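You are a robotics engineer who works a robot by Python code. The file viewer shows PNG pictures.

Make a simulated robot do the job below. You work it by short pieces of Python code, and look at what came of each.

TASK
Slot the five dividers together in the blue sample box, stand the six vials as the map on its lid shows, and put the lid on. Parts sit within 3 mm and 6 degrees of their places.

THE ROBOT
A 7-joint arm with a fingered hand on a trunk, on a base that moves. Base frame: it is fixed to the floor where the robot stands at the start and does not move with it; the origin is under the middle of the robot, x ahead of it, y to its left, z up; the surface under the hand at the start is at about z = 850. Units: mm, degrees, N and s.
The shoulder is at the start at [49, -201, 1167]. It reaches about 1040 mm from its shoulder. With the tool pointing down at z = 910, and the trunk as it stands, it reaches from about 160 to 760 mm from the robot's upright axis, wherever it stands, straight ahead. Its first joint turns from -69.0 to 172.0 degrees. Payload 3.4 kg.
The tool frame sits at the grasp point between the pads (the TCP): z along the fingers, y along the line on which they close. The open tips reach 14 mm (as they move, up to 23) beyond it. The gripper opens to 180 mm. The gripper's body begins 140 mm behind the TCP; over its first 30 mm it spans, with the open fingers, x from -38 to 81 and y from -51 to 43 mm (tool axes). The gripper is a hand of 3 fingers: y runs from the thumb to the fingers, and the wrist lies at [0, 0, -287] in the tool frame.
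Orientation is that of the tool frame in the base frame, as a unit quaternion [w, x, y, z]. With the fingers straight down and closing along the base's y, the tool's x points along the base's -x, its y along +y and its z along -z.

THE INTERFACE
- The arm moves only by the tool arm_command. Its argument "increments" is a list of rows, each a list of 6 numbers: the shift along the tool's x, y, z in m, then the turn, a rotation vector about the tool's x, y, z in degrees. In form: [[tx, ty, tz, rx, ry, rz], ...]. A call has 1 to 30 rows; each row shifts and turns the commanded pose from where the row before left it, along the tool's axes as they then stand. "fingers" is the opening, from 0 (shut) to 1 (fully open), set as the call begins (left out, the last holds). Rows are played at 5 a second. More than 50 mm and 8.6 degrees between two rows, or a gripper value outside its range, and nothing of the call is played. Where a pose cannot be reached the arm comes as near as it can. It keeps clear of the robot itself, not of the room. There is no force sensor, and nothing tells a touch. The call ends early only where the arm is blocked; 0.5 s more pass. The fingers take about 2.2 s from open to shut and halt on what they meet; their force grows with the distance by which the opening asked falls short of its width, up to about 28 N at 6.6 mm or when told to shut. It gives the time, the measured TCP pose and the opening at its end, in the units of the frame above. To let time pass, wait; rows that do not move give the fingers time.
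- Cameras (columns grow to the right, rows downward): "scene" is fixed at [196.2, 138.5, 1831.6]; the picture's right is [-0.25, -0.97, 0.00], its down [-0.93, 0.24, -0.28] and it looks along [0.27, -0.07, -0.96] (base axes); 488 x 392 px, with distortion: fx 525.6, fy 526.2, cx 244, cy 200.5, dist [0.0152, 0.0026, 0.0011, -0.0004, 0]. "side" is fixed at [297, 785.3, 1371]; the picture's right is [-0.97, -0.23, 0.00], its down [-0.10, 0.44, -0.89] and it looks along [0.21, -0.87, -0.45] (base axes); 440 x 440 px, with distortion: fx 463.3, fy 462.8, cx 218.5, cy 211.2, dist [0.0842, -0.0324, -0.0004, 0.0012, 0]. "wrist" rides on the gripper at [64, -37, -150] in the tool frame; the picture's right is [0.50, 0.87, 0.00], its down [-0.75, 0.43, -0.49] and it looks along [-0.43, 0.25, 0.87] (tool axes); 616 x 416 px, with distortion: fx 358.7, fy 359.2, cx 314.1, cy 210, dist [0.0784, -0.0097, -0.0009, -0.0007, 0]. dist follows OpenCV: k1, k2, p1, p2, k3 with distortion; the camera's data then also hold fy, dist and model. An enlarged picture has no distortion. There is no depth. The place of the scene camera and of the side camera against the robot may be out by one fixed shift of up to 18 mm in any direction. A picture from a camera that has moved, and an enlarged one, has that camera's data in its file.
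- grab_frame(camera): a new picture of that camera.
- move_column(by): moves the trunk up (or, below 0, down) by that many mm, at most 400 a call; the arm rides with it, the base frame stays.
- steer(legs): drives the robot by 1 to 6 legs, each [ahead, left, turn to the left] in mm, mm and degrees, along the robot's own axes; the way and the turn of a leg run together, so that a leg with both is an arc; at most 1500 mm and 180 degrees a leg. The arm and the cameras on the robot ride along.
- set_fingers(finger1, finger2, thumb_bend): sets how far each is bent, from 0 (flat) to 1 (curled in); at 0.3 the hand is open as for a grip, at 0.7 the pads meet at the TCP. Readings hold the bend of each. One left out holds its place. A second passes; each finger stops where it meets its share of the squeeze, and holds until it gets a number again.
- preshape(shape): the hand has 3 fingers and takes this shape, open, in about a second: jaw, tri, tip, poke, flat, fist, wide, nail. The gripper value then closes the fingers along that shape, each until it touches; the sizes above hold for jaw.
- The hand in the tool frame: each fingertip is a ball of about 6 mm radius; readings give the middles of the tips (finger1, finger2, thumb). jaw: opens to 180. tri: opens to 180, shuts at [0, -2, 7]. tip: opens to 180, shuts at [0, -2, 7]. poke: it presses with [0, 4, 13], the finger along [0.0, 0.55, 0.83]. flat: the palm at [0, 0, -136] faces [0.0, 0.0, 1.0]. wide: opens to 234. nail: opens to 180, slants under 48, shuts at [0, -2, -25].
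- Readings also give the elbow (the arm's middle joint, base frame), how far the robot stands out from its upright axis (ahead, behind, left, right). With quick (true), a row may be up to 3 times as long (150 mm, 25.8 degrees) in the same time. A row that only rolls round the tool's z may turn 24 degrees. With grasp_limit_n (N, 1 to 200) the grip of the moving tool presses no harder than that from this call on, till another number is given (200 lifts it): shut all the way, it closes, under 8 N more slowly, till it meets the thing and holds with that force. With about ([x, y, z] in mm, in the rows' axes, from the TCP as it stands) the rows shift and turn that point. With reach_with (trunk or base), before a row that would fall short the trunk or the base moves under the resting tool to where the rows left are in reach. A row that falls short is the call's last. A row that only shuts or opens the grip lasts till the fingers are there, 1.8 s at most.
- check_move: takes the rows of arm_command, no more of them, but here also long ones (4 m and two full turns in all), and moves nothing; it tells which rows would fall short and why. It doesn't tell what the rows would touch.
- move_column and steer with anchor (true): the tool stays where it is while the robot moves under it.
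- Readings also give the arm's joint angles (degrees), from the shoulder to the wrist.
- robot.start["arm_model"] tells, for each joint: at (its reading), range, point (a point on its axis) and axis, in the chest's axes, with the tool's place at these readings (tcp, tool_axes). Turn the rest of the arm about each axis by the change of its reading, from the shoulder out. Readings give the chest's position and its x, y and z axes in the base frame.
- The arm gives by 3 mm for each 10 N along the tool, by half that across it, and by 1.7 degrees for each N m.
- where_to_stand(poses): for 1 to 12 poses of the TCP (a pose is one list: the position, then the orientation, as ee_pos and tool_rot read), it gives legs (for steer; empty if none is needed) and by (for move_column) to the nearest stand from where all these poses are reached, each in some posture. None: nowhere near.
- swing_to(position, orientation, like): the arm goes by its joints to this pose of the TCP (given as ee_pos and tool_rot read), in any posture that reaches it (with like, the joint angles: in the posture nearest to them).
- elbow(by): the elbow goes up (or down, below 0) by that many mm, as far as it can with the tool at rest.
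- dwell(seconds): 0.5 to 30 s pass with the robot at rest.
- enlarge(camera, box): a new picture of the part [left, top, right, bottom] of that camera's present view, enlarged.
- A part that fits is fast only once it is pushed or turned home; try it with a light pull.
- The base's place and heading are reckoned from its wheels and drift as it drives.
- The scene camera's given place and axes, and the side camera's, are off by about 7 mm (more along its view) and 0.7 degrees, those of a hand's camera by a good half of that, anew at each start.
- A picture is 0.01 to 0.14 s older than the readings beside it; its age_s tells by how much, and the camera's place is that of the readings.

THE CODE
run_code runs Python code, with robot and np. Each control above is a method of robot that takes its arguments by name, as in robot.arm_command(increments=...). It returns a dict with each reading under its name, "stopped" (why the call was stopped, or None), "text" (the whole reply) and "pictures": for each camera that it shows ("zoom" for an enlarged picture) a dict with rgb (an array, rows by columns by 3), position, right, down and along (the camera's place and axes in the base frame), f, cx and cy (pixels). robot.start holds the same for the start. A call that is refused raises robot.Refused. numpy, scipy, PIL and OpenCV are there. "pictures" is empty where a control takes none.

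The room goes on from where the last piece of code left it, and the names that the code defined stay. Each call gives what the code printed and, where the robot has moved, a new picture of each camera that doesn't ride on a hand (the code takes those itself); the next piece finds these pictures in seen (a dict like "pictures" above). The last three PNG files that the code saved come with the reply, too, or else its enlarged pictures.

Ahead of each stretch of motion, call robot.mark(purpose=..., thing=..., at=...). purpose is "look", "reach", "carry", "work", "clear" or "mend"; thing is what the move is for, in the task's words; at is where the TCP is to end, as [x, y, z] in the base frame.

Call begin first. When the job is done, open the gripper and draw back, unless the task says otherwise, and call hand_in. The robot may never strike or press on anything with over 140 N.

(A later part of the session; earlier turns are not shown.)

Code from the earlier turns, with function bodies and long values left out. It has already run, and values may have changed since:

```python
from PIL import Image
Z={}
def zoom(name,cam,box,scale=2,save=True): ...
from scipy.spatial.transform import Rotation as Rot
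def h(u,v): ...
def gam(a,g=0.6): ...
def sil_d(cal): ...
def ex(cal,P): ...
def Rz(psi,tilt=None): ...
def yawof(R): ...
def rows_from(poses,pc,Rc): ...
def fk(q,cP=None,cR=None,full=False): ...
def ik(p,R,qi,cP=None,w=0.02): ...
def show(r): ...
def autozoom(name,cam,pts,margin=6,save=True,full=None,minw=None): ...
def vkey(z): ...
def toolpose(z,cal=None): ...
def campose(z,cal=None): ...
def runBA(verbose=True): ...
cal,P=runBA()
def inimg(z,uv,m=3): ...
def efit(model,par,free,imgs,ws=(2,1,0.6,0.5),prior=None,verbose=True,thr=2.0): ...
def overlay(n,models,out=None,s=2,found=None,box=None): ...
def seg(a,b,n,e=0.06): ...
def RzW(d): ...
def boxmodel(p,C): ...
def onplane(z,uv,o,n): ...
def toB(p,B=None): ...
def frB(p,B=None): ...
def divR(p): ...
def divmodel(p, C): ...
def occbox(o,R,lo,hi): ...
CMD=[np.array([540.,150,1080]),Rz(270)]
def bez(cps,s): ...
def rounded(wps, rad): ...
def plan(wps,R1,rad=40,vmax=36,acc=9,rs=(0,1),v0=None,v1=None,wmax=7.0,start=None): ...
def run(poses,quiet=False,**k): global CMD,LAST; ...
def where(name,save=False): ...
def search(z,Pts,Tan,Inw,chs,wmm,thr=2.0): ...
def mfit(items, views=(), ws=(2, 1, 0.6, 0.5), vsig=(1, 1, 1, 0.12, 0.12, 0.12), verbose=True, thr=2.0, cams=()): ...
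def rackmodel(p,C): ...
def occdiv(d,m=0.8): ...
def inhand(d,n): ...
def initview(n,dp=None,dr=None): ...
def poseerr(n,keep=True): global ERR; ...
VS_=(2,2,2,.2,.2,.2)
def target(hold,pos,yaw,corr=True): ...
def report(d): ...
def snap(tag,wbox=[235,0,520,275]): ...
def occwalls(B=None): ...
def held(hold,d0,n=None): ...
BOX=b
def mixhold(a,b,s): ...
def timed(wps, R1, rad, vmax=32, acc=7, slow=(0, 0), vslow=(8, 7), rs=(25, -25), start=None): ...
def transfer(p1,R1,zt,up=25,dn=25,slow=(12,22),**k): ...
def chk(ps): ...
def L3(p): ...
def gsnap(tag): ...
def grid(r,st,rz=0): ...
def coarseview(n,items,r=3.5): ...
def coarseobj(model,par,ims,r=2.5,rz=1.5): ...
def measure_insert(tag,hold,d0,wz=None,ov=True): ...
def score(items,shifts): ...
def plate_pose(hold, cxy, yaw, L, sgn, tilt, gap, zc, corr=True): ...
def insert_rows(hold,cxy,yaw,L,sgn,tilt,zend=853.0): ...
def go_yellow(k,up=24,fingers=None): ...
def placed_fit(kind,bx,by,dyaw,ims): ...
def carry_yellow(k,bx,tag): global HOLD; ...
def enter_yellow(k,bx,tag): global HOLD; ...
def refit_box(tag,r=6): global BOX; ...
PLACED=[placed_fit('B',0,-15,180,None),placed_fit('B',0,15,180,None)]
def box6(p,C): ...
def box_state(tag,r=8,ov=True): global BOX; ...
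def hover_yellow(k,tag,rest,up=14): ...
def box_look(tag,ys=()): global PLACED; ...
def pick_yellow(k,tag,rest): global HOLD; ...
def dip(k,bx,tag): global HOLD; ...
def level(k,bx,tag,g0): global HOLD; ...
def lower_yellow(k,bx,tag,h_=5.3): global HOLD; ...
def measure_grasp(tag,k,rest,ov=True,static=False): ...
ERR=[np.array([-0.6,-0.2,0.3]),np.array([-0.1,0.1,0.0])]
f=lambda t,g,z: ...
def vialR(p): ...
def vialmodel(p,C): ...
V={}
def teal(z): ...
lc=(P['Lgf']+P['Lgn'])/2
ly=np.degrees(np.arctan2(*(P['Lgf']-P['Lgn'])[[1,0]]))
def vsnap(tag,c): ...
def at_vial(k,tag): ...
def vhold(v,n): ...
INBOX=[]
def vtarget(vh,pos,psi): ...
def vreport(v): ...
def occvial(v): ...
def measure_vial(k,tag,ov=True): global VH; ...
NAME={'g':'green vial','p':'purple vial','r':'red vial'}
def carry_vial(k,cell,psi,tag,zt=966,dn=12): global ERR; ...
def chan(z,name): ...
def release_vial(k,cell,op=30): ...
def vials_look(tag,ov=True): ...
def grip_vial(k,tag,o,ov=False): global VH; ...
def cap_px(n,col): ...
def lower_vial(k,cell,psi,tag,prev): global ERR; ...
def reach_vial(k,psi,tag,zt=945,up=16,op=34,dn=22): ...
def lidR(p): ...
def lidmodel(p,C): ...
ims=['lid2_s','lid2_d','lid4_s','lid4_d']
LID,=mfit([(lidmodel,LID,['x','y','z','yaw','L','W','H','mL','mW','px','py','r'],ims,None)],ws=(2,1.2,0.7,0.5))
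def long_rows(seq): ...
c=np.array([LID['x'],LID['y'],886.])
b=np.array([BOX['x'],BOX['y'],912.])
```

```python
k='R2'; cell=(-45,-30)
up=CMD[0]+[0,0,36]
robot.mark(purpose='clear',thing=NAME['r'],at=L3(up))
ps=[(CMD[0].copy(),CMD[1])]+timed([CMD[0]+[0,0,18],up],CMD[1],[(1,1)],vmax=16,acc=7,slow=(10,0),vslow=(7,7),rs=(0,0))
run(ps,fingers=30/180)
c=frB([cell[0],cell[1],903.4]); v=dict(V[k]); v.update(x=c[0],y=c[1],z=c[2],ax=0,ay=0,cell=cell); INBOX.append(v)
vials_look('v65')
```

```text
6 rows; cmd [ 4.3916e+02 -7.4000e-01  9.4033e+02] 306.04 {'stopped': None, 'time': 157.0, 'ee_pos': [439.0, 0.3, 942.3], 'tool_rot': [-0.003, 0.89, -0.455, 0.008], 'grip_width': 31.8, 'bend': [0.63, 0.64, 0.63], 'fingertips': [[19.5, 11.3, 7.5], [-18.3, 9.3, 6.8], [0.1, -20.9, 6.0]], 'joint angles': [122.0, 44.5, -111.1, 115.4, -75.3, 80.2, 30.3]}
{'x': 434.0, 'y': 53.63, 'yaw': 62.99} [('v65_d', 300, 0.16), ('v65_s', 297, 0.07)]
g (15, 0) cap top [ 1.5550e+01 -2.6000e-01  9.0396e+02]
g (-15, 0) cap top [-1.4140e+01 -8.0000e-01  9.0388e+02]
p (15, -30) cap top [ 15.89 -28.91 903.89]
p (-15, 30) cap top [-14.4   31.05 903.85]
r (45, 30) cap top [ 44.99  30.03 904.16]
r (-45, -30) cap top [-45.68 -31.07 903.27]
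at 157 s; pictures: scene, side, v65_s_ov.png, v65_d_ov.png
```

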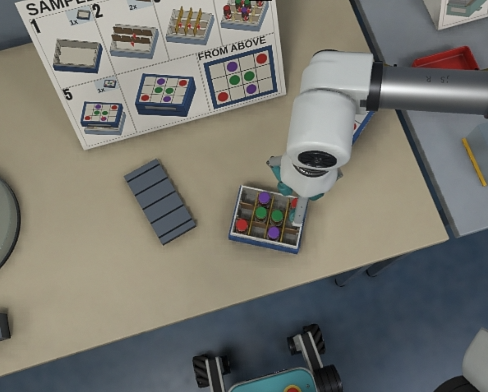

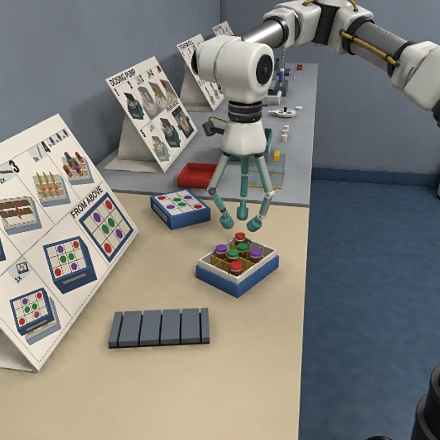

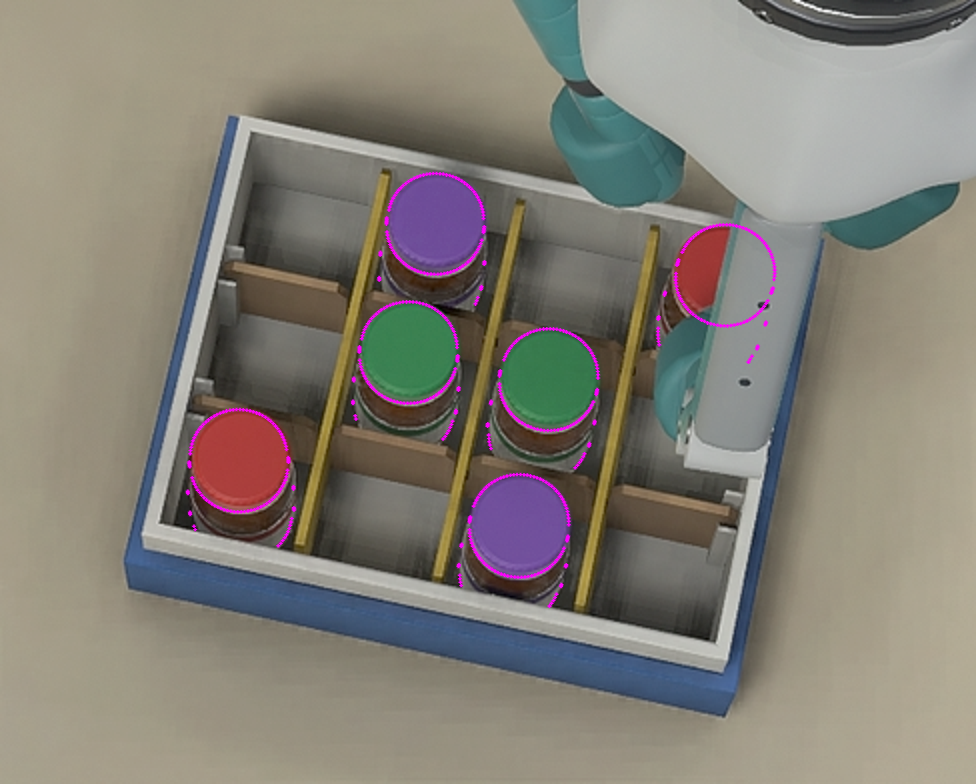

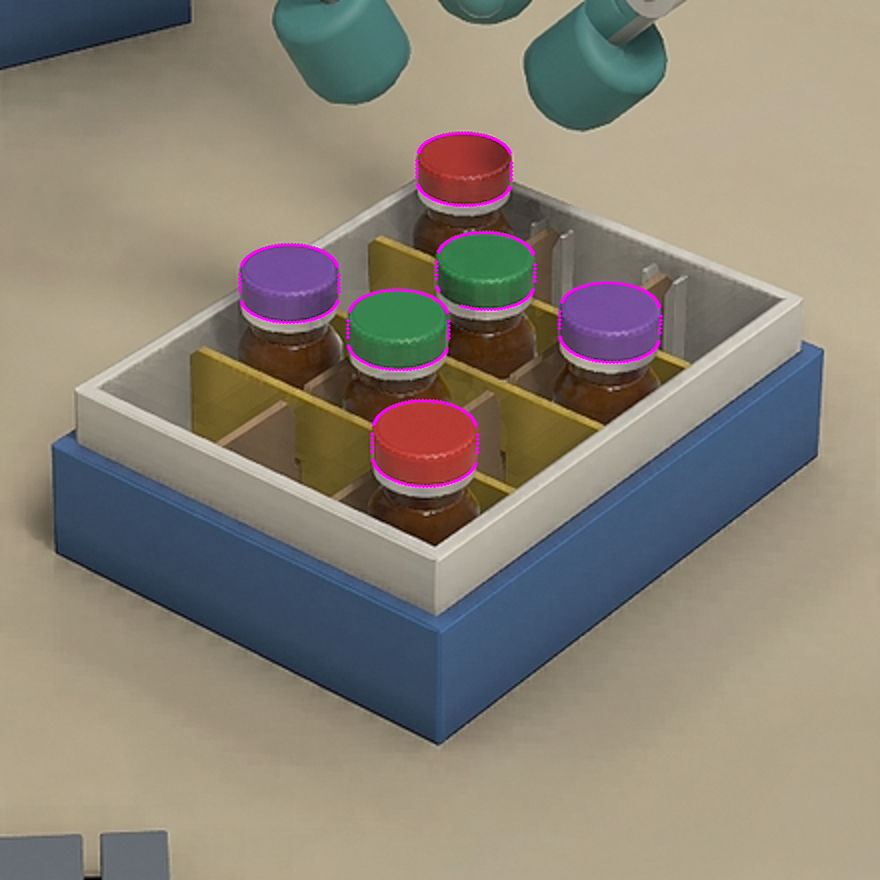

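```python
psiL=LID['yaw']+90; RL=Rz(psiL)
g=np.array([LID['x'],LID['y'],885.5])-RL[:,1]*6.2
ps=timed([[g[0],g[1],945],g],RL,[(60,32)],vmax=30,acc=7,slow=(0,22),vslow=(8,8),rs=(3,-34)); chk(ps)
print(np.array([np.r_[p,yawof(R)] for p,R in ps]).round(1))
robot.mark(purpose='reach',thing='lid',at=L3(g))
run(ps,fingers=146/180)
zoom('l0_w','wrist',[0,0,616,416],save=False); zoom('l0_d','side',[135,150,235,250],save=False); zoom('l0_s','scene',[290,50,410,160],save=False)
W=['l0_w']; initview(W[0]); coarseview(W[0],[(lidmodel,LID,W)]); mfit([(lidmodel,LID,[],W,None)],views=W,ws=(1.5,1,0.6,0.5),vsig=VS_); p,R=poseerr(W[0])
print('lid top centre in tool',(R.T@(np.array([LID['x'],LID['y'],LID['z']])-p)).round(2))
overlay('l0_w',[(lidmodel,LID)]); overlay('l0_d',[(lidmodel,LID)])
```

```text
[[ 4.427e+02 -3.900e+00  9.404e+02  3.065e+02]
 [ 4.513e+02 -1.140e+01  9.406e+02  3.094e+02]
 [ 4.648e+02 -2.330e+01  9.410e+02  3.150e+02]
 [ 4.803e+02 -3.700e+01  9.414e+02  3.226e+02]
 [ 4.941e+02 -4.920e+01  9.418e+02  3.302e+02]
 [ 5.071e+02 -6.060e+01  9.421e+02  3.378e+02]
 [ 5.195e+02 -7.150e+01  9.424e+02  3.454e+02]
 [ 5.317e+02 -8.230e+01  9.428e+02  3.529e+02]
 [ 5.439e+02 -9.300e+01  9.431e+02  5.000e-01]
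 [ 5.563e+02 -1.039e+02  9.434e+02  8.100e+00]
 [ 5.691e+02 -1.152e+02  9.437e+02  1.570e+01]
 [ 5.828e+02 -1.273e+02  9.436e+02  2.330e+01]
 [ 5.978e+02 -1.405e+02  9.407e+02  3.080e+01]
 [ 6.122e+02 -1.532e+02  9.304e+02  3.780e+01]
 [ 6.170e+02 -1.574e+02  9.157e+02  4.100e+01]
 [ 6.171e+02 -1.575e+02  9.058e+02  4.100e+01]
 [ 6.171e+02 -1.575e+02  8.980e+02  4.100e+01]
 [ 6.171e+02 -1.575e+02  8.903e+02  4.100e+01]
 [ 6.171e+02 -1.575e+02  8.855e+02  4.100e+01]]
19 rows; cmd [ 617.08 -157.49  885.5 ] 41.04 {'stopped': None, 'time': 161.2, 'ee_pos': [617.4, -157.1, 885.0], 'tool_rot': [0.0, 0.936, 0.351, 0.001], 'grip_width': 145.7, 'bend': [0.38, 0.38, 0.38], 'fingertips': [[68.9, 39.2, 8.7], [-69.0, 40.7, 6.9], [-0.2, -78.6, 6.1]], 'joint angles': [108.9, 49.2, -108.5, 80.0, -80.4, 83.0, -102.2]}
{} [('l0_w', 327, 0.1)]
view [ 0.22 -1.69  0.08 -0.09 -0.03  0.16]
true tool [ 618.26 -158.09  885.42] minus cmd [ 1.18 -0.6  -0.08] rot [ 0.01 -0.14  0.06]
lid top centre in tool [-0.51  4.96  3.73]
at 161 s; pictures: scene, side, l0_w_ov.png, l0_d_ov.png
```

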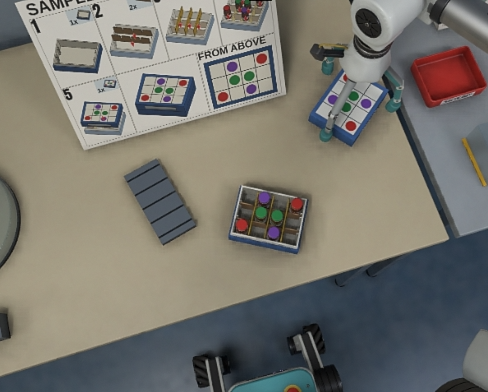

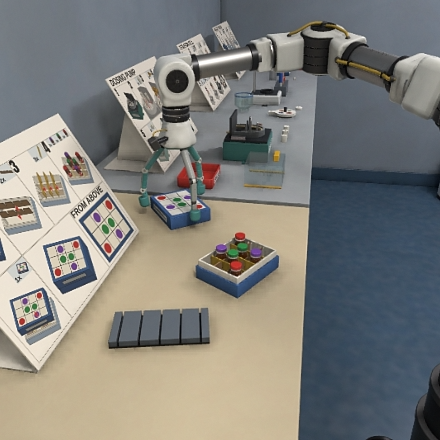

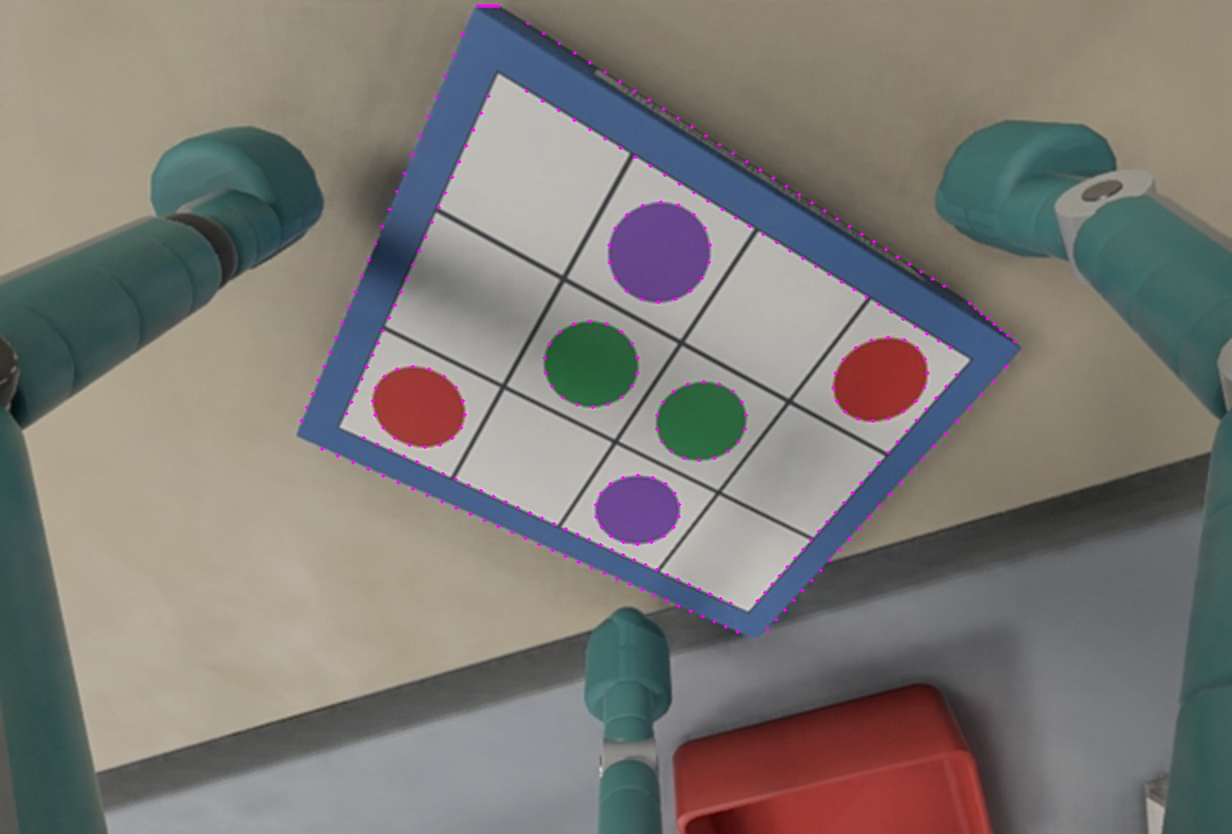

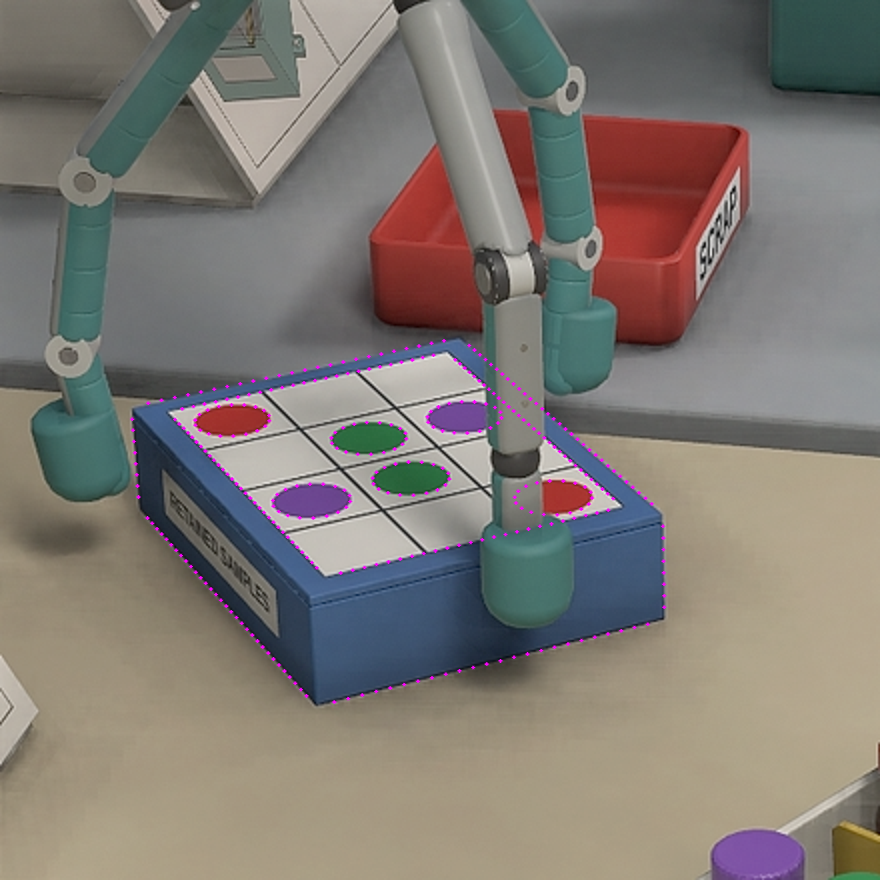

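```python
vials_look('v66')
print(PLACED)
```

```text
{'x': 434.0, 'y': 53.62, 'yaw': 62.98} [('v66_d', 301, 0.17), ('v66_s', 323, 0.06)]
g (15, 0) cap top [ 1.5400e+01 -3.9000e-01  9.0382e+02]
g (-15, 0) cap top [-1.4230e+01 -8.5000e-01  9.0382e+02]
p (15, -30) cap top [ 15.99 -28.81 903.96]
p (-15, 30) cap top [-14.31  31.18 903.95]
r (45, 30) cap top [ 44.95  30.04 904.14]
r (-45, -30) cap top [-45.17 -30.61 903.65]
[{'kind': 'B', 'x': np.float64(447.4925184421342), 'y': np.float64(46.84950063801145), 'z': np.float64(885.8), 'yaw': np.float64(242.9840765001939), 'lean': 0, 'pitch': 0, 'L': 58.5, 'H': 32.0, 'T': 1.0, 'occ': [<function occbox.<locals>.f at 0x7f98629437e0>, <function occbox.<locals>.f at 0x7f986296a840>, <function occbox.<locals>.f at 0x7f9862969b20>, <function occbox.<locals>.f at 0x7f986296a8e0>]}, {'kind': 'B', 'x': np.float64(420.7661089058718), 'y': np.float64(60.47664389329361), 'z': np.float64(885.8), 'yaw': np.float64(242.9840765001939), 'lean': 0, 'pitch': 0, 'L': 58.5, 'H': 32.0, 'T': 1.0, 'occ': [<function occbox.<locals>.f at 0x7f9862969580>, <function occbox.<locals>.f at 0x7f9862968c20>, <function occbox.<locals>.f at 0x7f9862969620>, <function occbox.<locals>.f at 0x7f9862969800>]}, {'kind': 'Y', 'x': np.float64(420.5021704187208), 'y': np.float64(26.936662729390132), 'z': np.float64(885.8), 'yaw': np.float64(332.9840765001939), 'lean': 0, 'pitch': 0, 'L': 43.5, 'H': 32.0, 'T': 1.0, 'occ': [<function occbox.<locals>.f at 0x7f986296a520>, <function occbox.<locals>.f at 0x7f9862969ee0>, <function occbox.<locals>.f at 0x7f9862969120>, <function occbox.<locals>.f at 0x7f986296a480>]}, {'kind': 'Y', 'x': np.float64(434.129313674003), 'y': np.float64(53.66307226565253), 'z': np.float64(885.8), 'yaw': np.float64(332.9840765001939), 'lean': 0, 'pitch':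 0, 'L': 43.5, 'H': 32.0, 'T': 1.0, 'occ': [<function occbox.<locals>.f at 0x7f98629689a0>, <function occbox.<locals>.f at 0x7f986296b4c0>, <function occbox.<locals>.f at 0x7f9862968d60>, <function occbox.<locals>.f at 0x7f986296ae80>]}, {'kind': 'Y', 'x': np.float64(447.7564569292852), 'y': np.float64(80.38948180191493), 'z': np.float64(885.8), 'yaw': np.float64(332.9840765001939), 'lean': 0, 'pitch': 0, 'L': 43.5, 'H': 32.0, 'T': 1.0, 'occ': [<function occbox.<locals>.f at 0x7f986296bf60>, <function occbox.<locals>.f at 0x7f9862969260>, <function occbox.<locals>.f at 0x7f9862968220>, <function occbox.<locals>.f at 0x7f986296bb00>]}]
at 161 s; pictures: v66_s_ov.png, v66_d_ov.png
```

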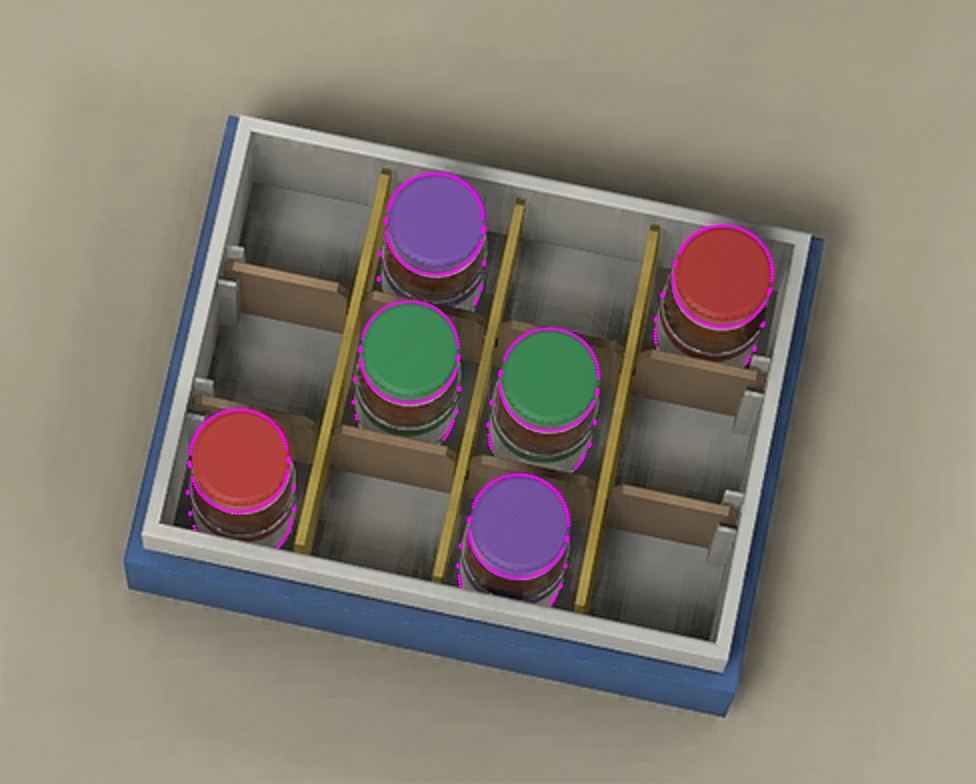

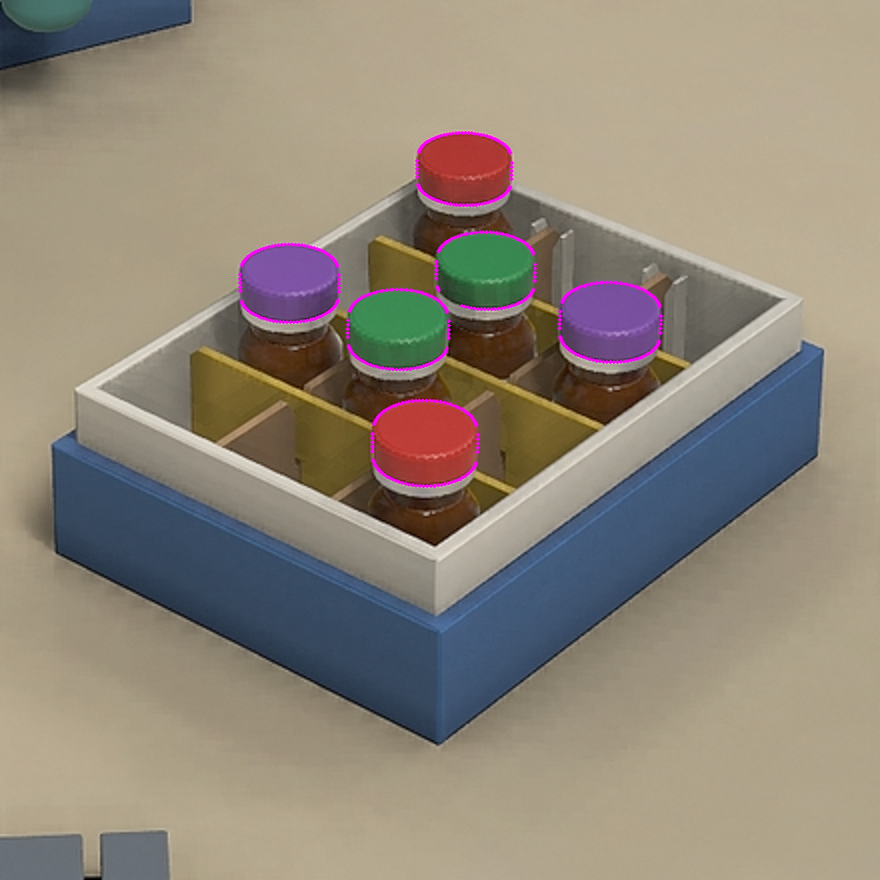

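```python
g=CMD[0]+CMD[1]@np.array([-0.4,-1.0,9.5])
robot.mark(purpose='reach',thing='lid',at=L3(g))
run([(CMD[0]+(g-CMD[0])*0.55,CMD[1]),(g,CMD[1])])
run([(g,CMD[1])],fingers=108/180,grasp_limit_n=18)
LF=['x','y','z','yaw','roll','pitch']
def lidsnap(tag,c):
    pts=np.array([[a*85,b*85,h] for a in(-1,1) for b in(-1,1) for h in(5,-60)])*np.array([.9,.9,1])+c
    zoom(tag+'_w','wrist',[70,0,560,340],save=False); autozoom(tag+'_d','side',pts,margin=0,save=False); autozoom(tag+'_s','scene',pts,margin=0,save=False)
def lidhold(l,n):
    p,R=toolpose(Z[n]); o=R.T@(np.array([l['x'],l['y'],l['z']])-p); Q=R.T@lidR(l)
    Q0=np.array([[0,1,0],[1,0,0],[0,0,-1.]])
    print('lid in tool',o.round(2),'rot',np.degrees(Rot.from_matrix(Q@Q0.T).as_rotvec()).round(2)); return o,Q
lidsnap('l1',np.array([LID['x'],LID['y'],LID['z']])); ims=['l1_d','l1_s']
l1=coarseobj(lidmodel,LID,ims,5,1.5); l1,=mfit([(lidmodel,l1,LF,ims,None)],ws=(2,1.2,0.7,0.5))
W=['l1_w']; initview(W[0]); coarseview(W[0],[(lidmodel,l1,W)]); mfit([(lidmodel,l1,[],W,None)],views=W,ws=(1.5,1,0.6,0.5),vsig=VS_); poseerr(W[0]); LH=lidhold(l1,W[0])
overlay('l1_w',[(lidmodel,l1)]); overlay('l1_d',[(lidmodel,l1)]); overlay('l1_s',[(lidmodel,l1)])
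```

```text
2 rows; cmd [ 616.12 -157.    876.  ] 41.04 {'stopped': None, 'time': 162.1, 'ee_pos': [617.2, -157.2, 876.4], 'tool_rot': [0.0, 0.936, 0.351, 0.001], 'grip_width': 145.7, 'bend': [0.38, 0.38, 0.38], 'fingertips': [[68.9, 39.2, 8.7], [-69.0, 40.7, 6.9], [-0.2, -78.6, 6.1]], 'joint angles': [107.9, 49.2, -108.6, 80.1, -80.9, 82.1, -102.1]}
1 rows; cmd [ 616.12 -157.    876.  ] 41.04 {'stopped': None, 'time': 163.8, 'ee_pos': [617.3, -157.1, 876.4], 'tool_rot': [0.0, 0.936, 0.351, 0.001], 'grip_width': 110.2, 'bend': [0.44, 0.45, 0.46], 'fingertips': [[56.4, 31.5, 7.0], [-55.2, 31.3, 7.0], [0.5, -58.4, 8.1]], 'joint angles': [108.0, 49.2, -108.6, 80.1, -80.9, 82.1, -102.1]}
{'x': 629.3, 'y': -170.52, 'z': 881.81, 'yaw': 311.72, 'roll': 0.15, 'pitch': 0.03} [('l1_d', 284, 0.04), ('l1_s', 237, 0.06)]
{} [('l1_w', 333, 0.07)]
view [ 1.28  0.05 -0.44  0.03 -0.04  0.06]
true tool [ 617.68 -157.98  874.79] minus cmd [ 1.56 -0.98 -1.21] rot [ 0.06 -0.11  0.1 ]
lid in tool [ 0.52 17.1  -7.01] rot [ 0.05  0.02 -0.57]
at 164 s; pictures: scene, side, l1_w_ov.png, l1_d_ov.png, l1_s_ov.png
```

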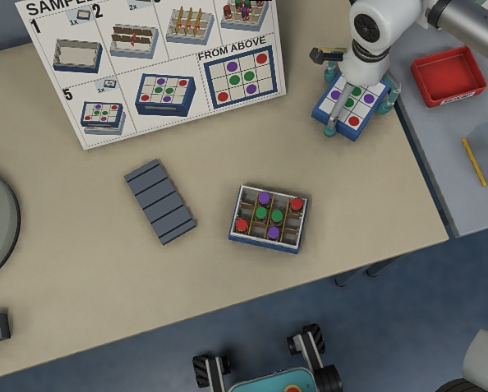

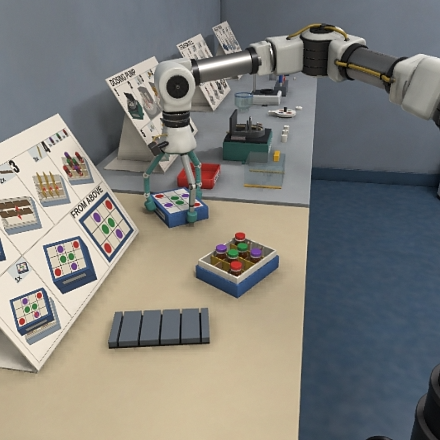

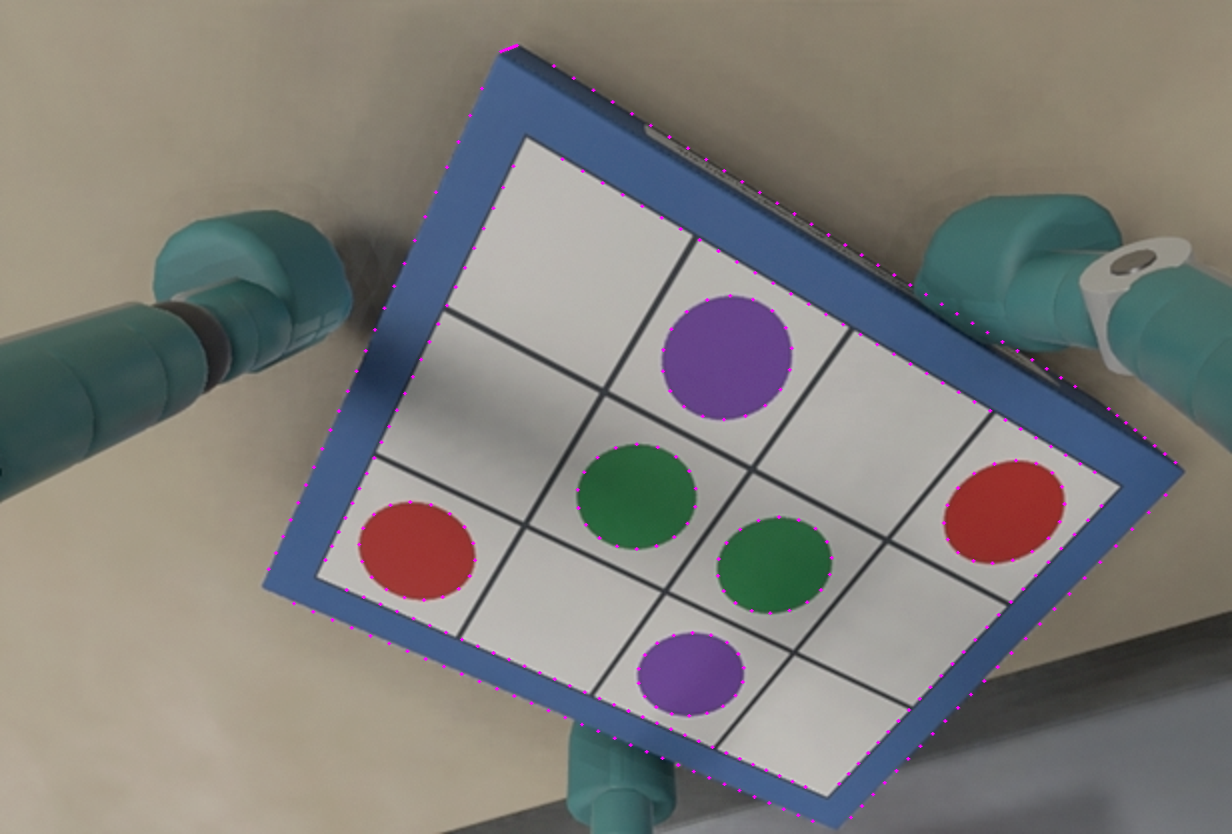

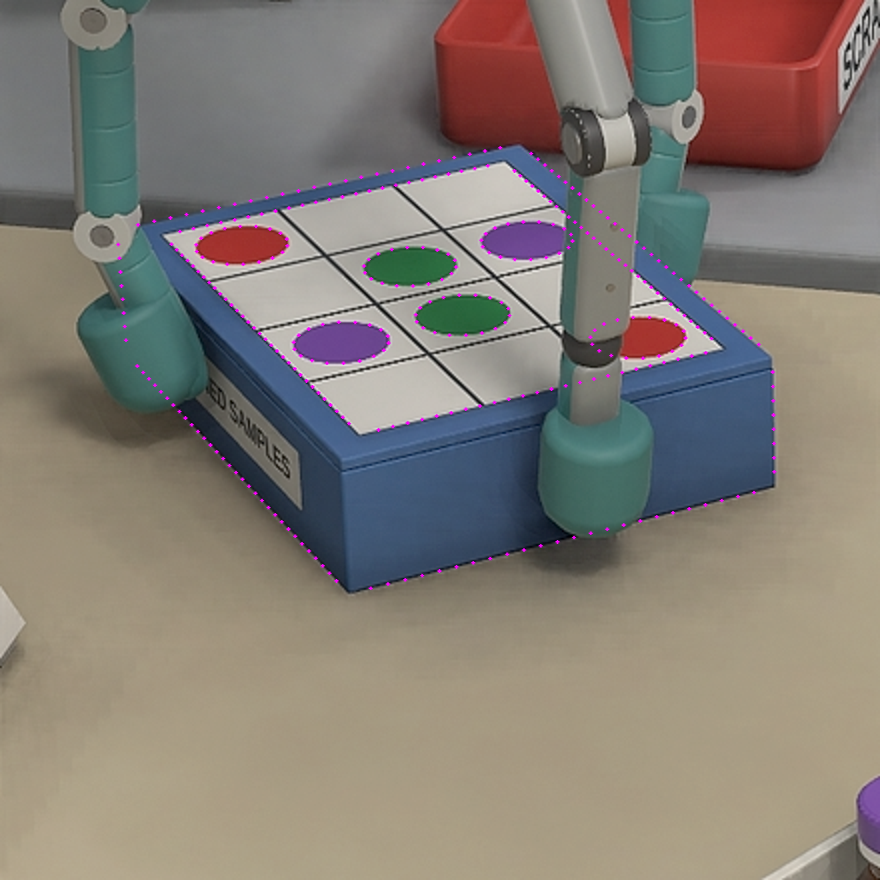

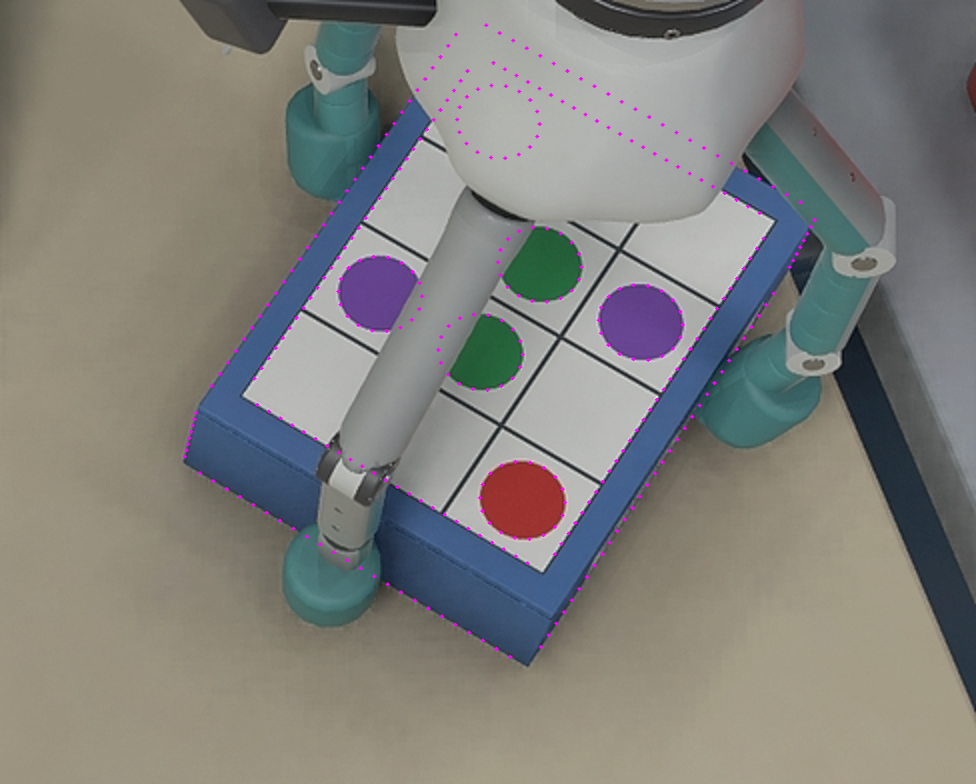

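```python
run([(CMD[0].copy(),CMD[1])],fingers=92/180)
def lid_measure(tag,l,r=5,ov=True,fixed=True):
    lidsnap(tag,np.array([l['x'],l['y'],l['z']])); ims=[tag+'_d',tag+'_s']
    l=coarseobj(lidmodel,l,ims,r,1.5); l,=mfit([(lidmodel,l,LF,ims,None)],ws=(2,1.2,0.7,0.5))
    W=[tag+'_w']; initview(W[0]); coarseview(W[0],[(lidmodel,l,W)]); mfit([(lidmodel,l,[],W,None)],views=W,ws=(1.5,1,0.6,0.5),vsig=VS_); poseerr(W[0]); h=lidhold(l,W[0])
    if ov:
        for n in W+ims: overlay(n,[(lidmodel,l)])
    return l,h
l2,LH=lid_measure('l2',l1,8)
```

```text
1 rows; cmd [ 616.12 -157.    876.  ] 41.04 {'stopped': None, 'time': 165.3, 'ee_pos': [617.3, -157.2, 876.4], 'tool_rot': [0.0, 0.936, 0.351, 0.001], 'grip_width': 99.3, 'bend': [0.45, 0.45, 0.49], 'fingertips': [[54.5, 30.5, 7.4], [-54.2, 29.5, 7.3], [-0.3, -50.9, 6.6]], 'joint angles': [108.0, 49.2, -108.6, 80.1, -80.9, 82.1, -102.1]}
{'x': 629.75, 'y': -172.04, 'z': 882.17, 'yaw': 311.85, 'roll': 0.09, 'pitch': 0.47} [('l2_d', 290, 0.05), ('l2_s', 234, 0.06)]
{} [('l2_w', 329, 0.07)]
view [ 1.46 -0.18 -0.36  0.03 -0.04  0.03]
true tool [ 617.88 -158.29  874.91] minus cmd [ 1.76 -1.29 -1.09] rot [ 0.02 -0.13  0.06]
lid in tool [-0.08 18.18 -7.25] rot [ 0.54 -0.03 -0.74]
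at 165 s; pictures: scene, side, l2_w_ov.png, l2_d_ov.png, l2_s_ov.png
```

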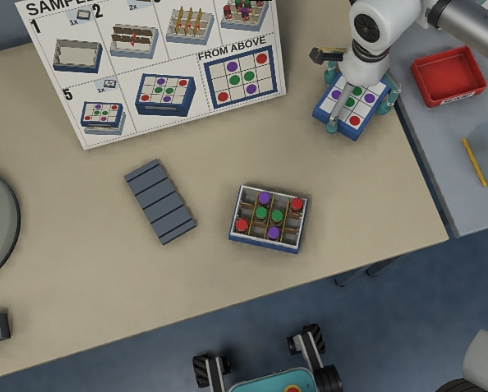

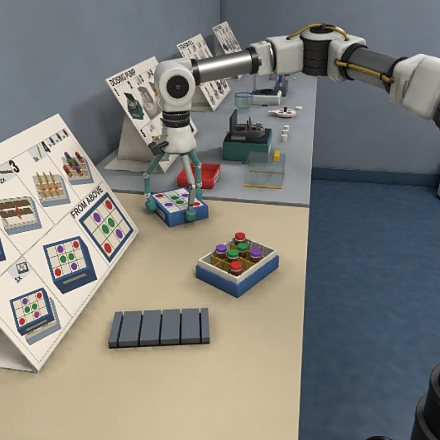

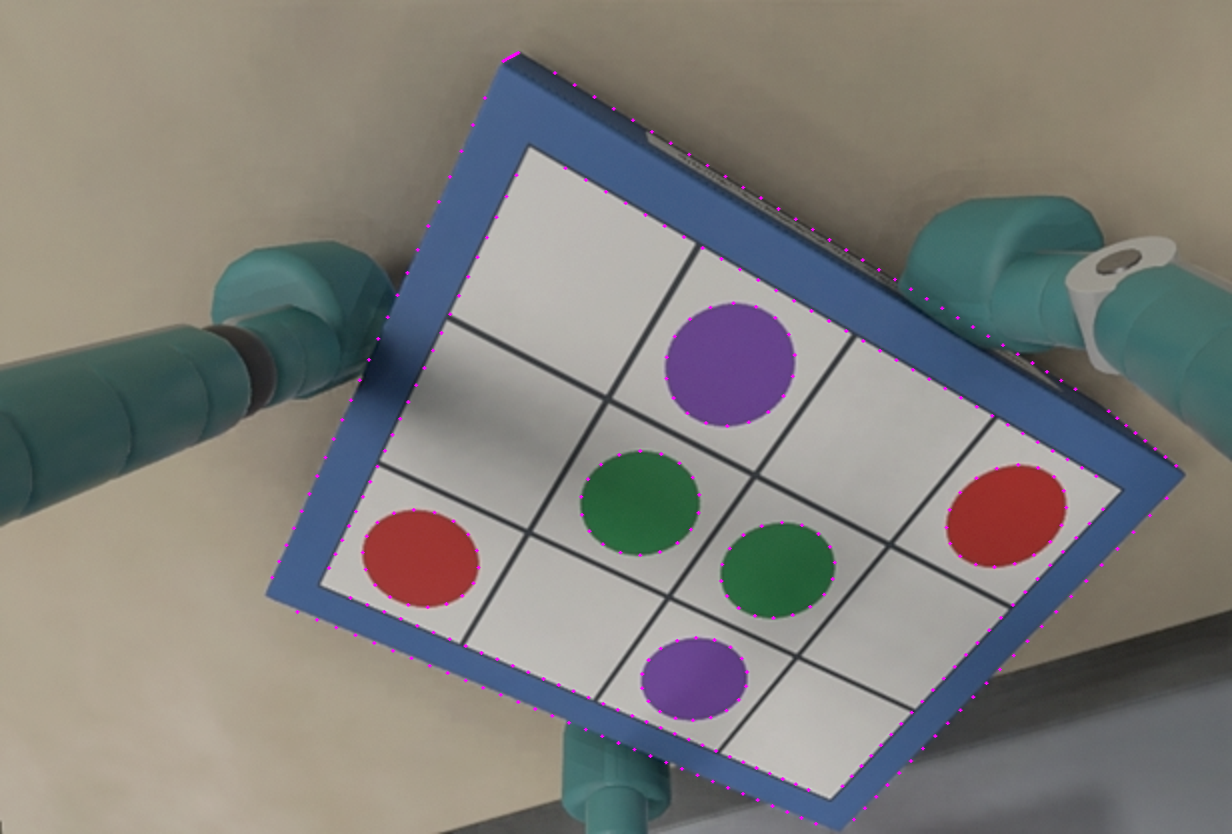

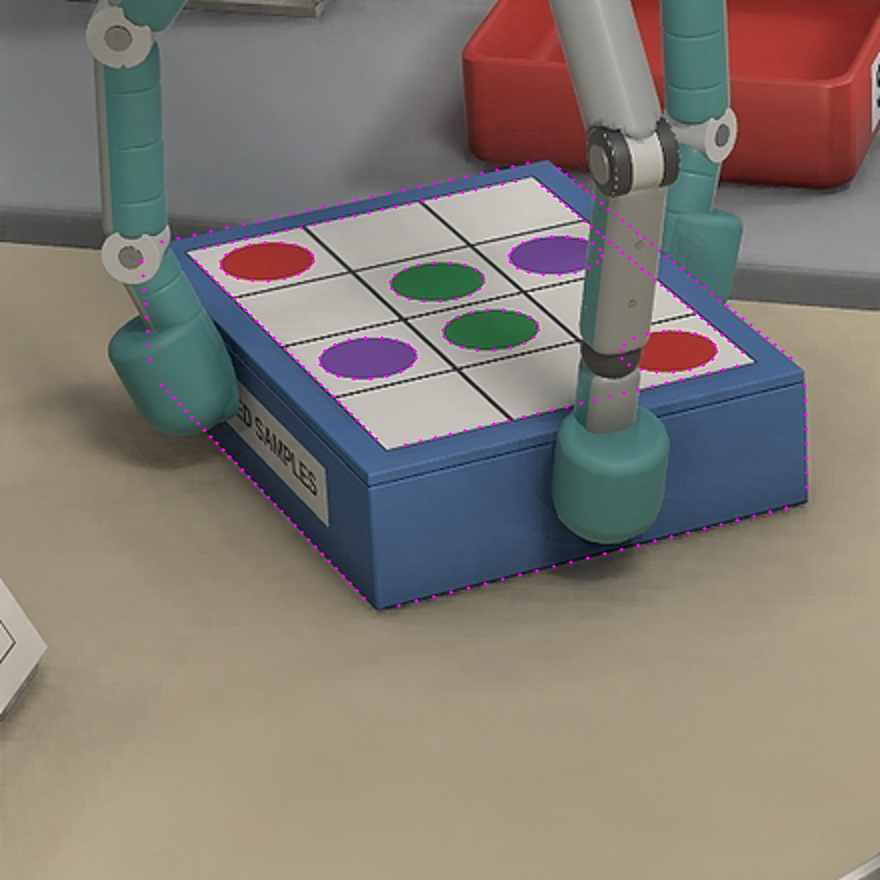

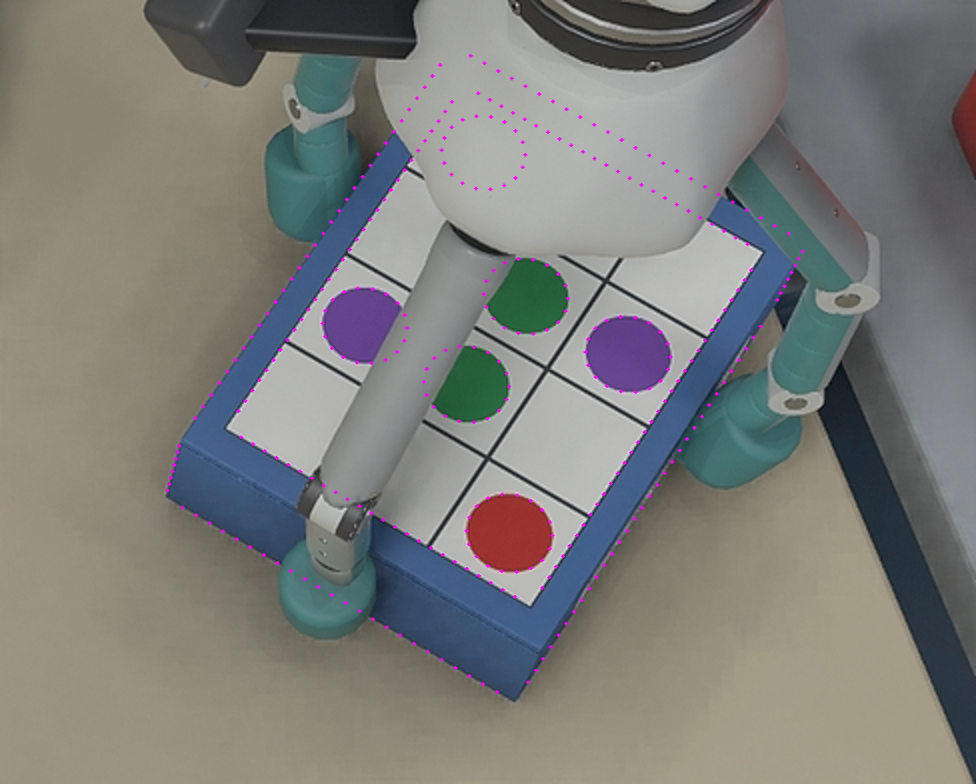

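```python
KL=np.array([62.7,47.7,-32.0])   # low inner bottom corner in the lid's frame
def lid_at(K,roll,pitch,dyaw=0):
    l=dict(LID); l.update(yaw=BOX['yaw']+180+dyaw,roll=roll,pitch=pitch); o=frB(K)-lidR(l)@KL; l.update(x=o[0],y=o[1],z=o[2]); return l
def lid_cmd(l):
    Rt=lidR(l)@LH[1].T; pt=np.array([l['x'],l['y'],l['z']])-Rt@LH[0]
    return pt-ERR[0],Rot.from_rotvec(-np.radians(ERR[1])).as_matrix()@Rt
def lid_report(l):
    o=np.array([l['x'],l['y'],l['z']]); R=lidR(l)
    print('lid top centre (box)',toB(o).round(2),'dyaw',round(l['yaw']-180-BOX['yaw'],2),'roll',round(l['roll'],2),'pitch',round(l['pitch'],2))
    for a,b in[(1,1),(1,-1),(-1,1),(-1,-1)]: print('  inner corner',toB(o+R@(KL*[a,b,1])).round(2))
ERR=[np.array([0.0,0.2,0.0]),np.array([0.25,0.2,0.05])]
lt=lid_at([-64.5,-49.5,893.5],-4,3); pt,Rt=lid_cmd(lt); lid_report(lt)
ps=transfer(pt,Rt,951,up=14,dn=17,slow=(6,14),rs=(20,-20),vmax=26,acc=6); chk(ps)
print(np.array([np.r_[p,yawof(R)] for p,R in ps]).round(1).tolist())
robot.mark(purpose='carry',thing='lid',at=L3(lid_cmd(lid_at([-62.7,-47.7,876.9],0,0))[0]))
run(ps)
zoom('l3_w','wrist',[70,0,560,340]); zoom('l3_d','side',[185,205,290,310]); zoom('l3_s','scene',[215,160,325,260]);
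```

```text
lid top centre (box) [ -3.73  -4.15 931.98] dyaw 0.0 roll -4 pitch 3
  inner corner [-64.5 -49.5 893.5]
  inner corner [-64.85  45.67 900.15]
  inner corner [ 60.73 -49.5  900.06]
  inner corner [ 60.38  45.67 906.71]
[[616.1, -157.0, 880.3, 41.0], [616.1, -157.0, 889.7, 41.0], [615.4, -156.1, 904.6, 39.8], [611.3, -150.8, 924.0, 36.5], [600.6, -137.0, 941.3, 31.6], [586.1, -118.2, 949.4, 26.0], [570.7, -98.4, 951.0, 19.9], [555.2, -78.5, 951.0, 13.4], [539.8, -58.5, 951.0, 6.7], [524.3, -38.6, 951.0, 0.1], [508.9, -18.7, 951.0, 353.6], [493.5, 1.2, 951.0, 347.4], [478.0, 21.1, 950.9, 341.8], [463.4, 40.0, 950.1, 337.2], [452.1, 54.6, 948.2, 334.1], [444.7, 64.2, 944.1, 332.4], [444.2, 64.8, 936.6, 332.4], [444.2, 64.8, 929.8, 332.4], [444.2, 64.8, 925.5, 332.4]]
19 rows; cmd [444.21  64.76 925.52] 332.39 {'stopped': None, 'time': 169.6, 'ee_pos': [444.5, 66.7, 923.8], 'tool_rot': [-0.028, 0.97, -0.239, -0.029], 'grip_width': 98.2, 'bend': [0.45, 0.45, 0.51], 'fingertips': [[53.5, 31.9, 7.3], [-54.3, 32.5, 7.3], [-0.1, -48.9, 7.1]], 'joint angles': [119.1, 36.8, -110.4, 110.2, -71.1, 75.6, 5.3]}
at 170 s; pictures: scene, side, l3_w.png, l3_d.png, l3_s.png
```

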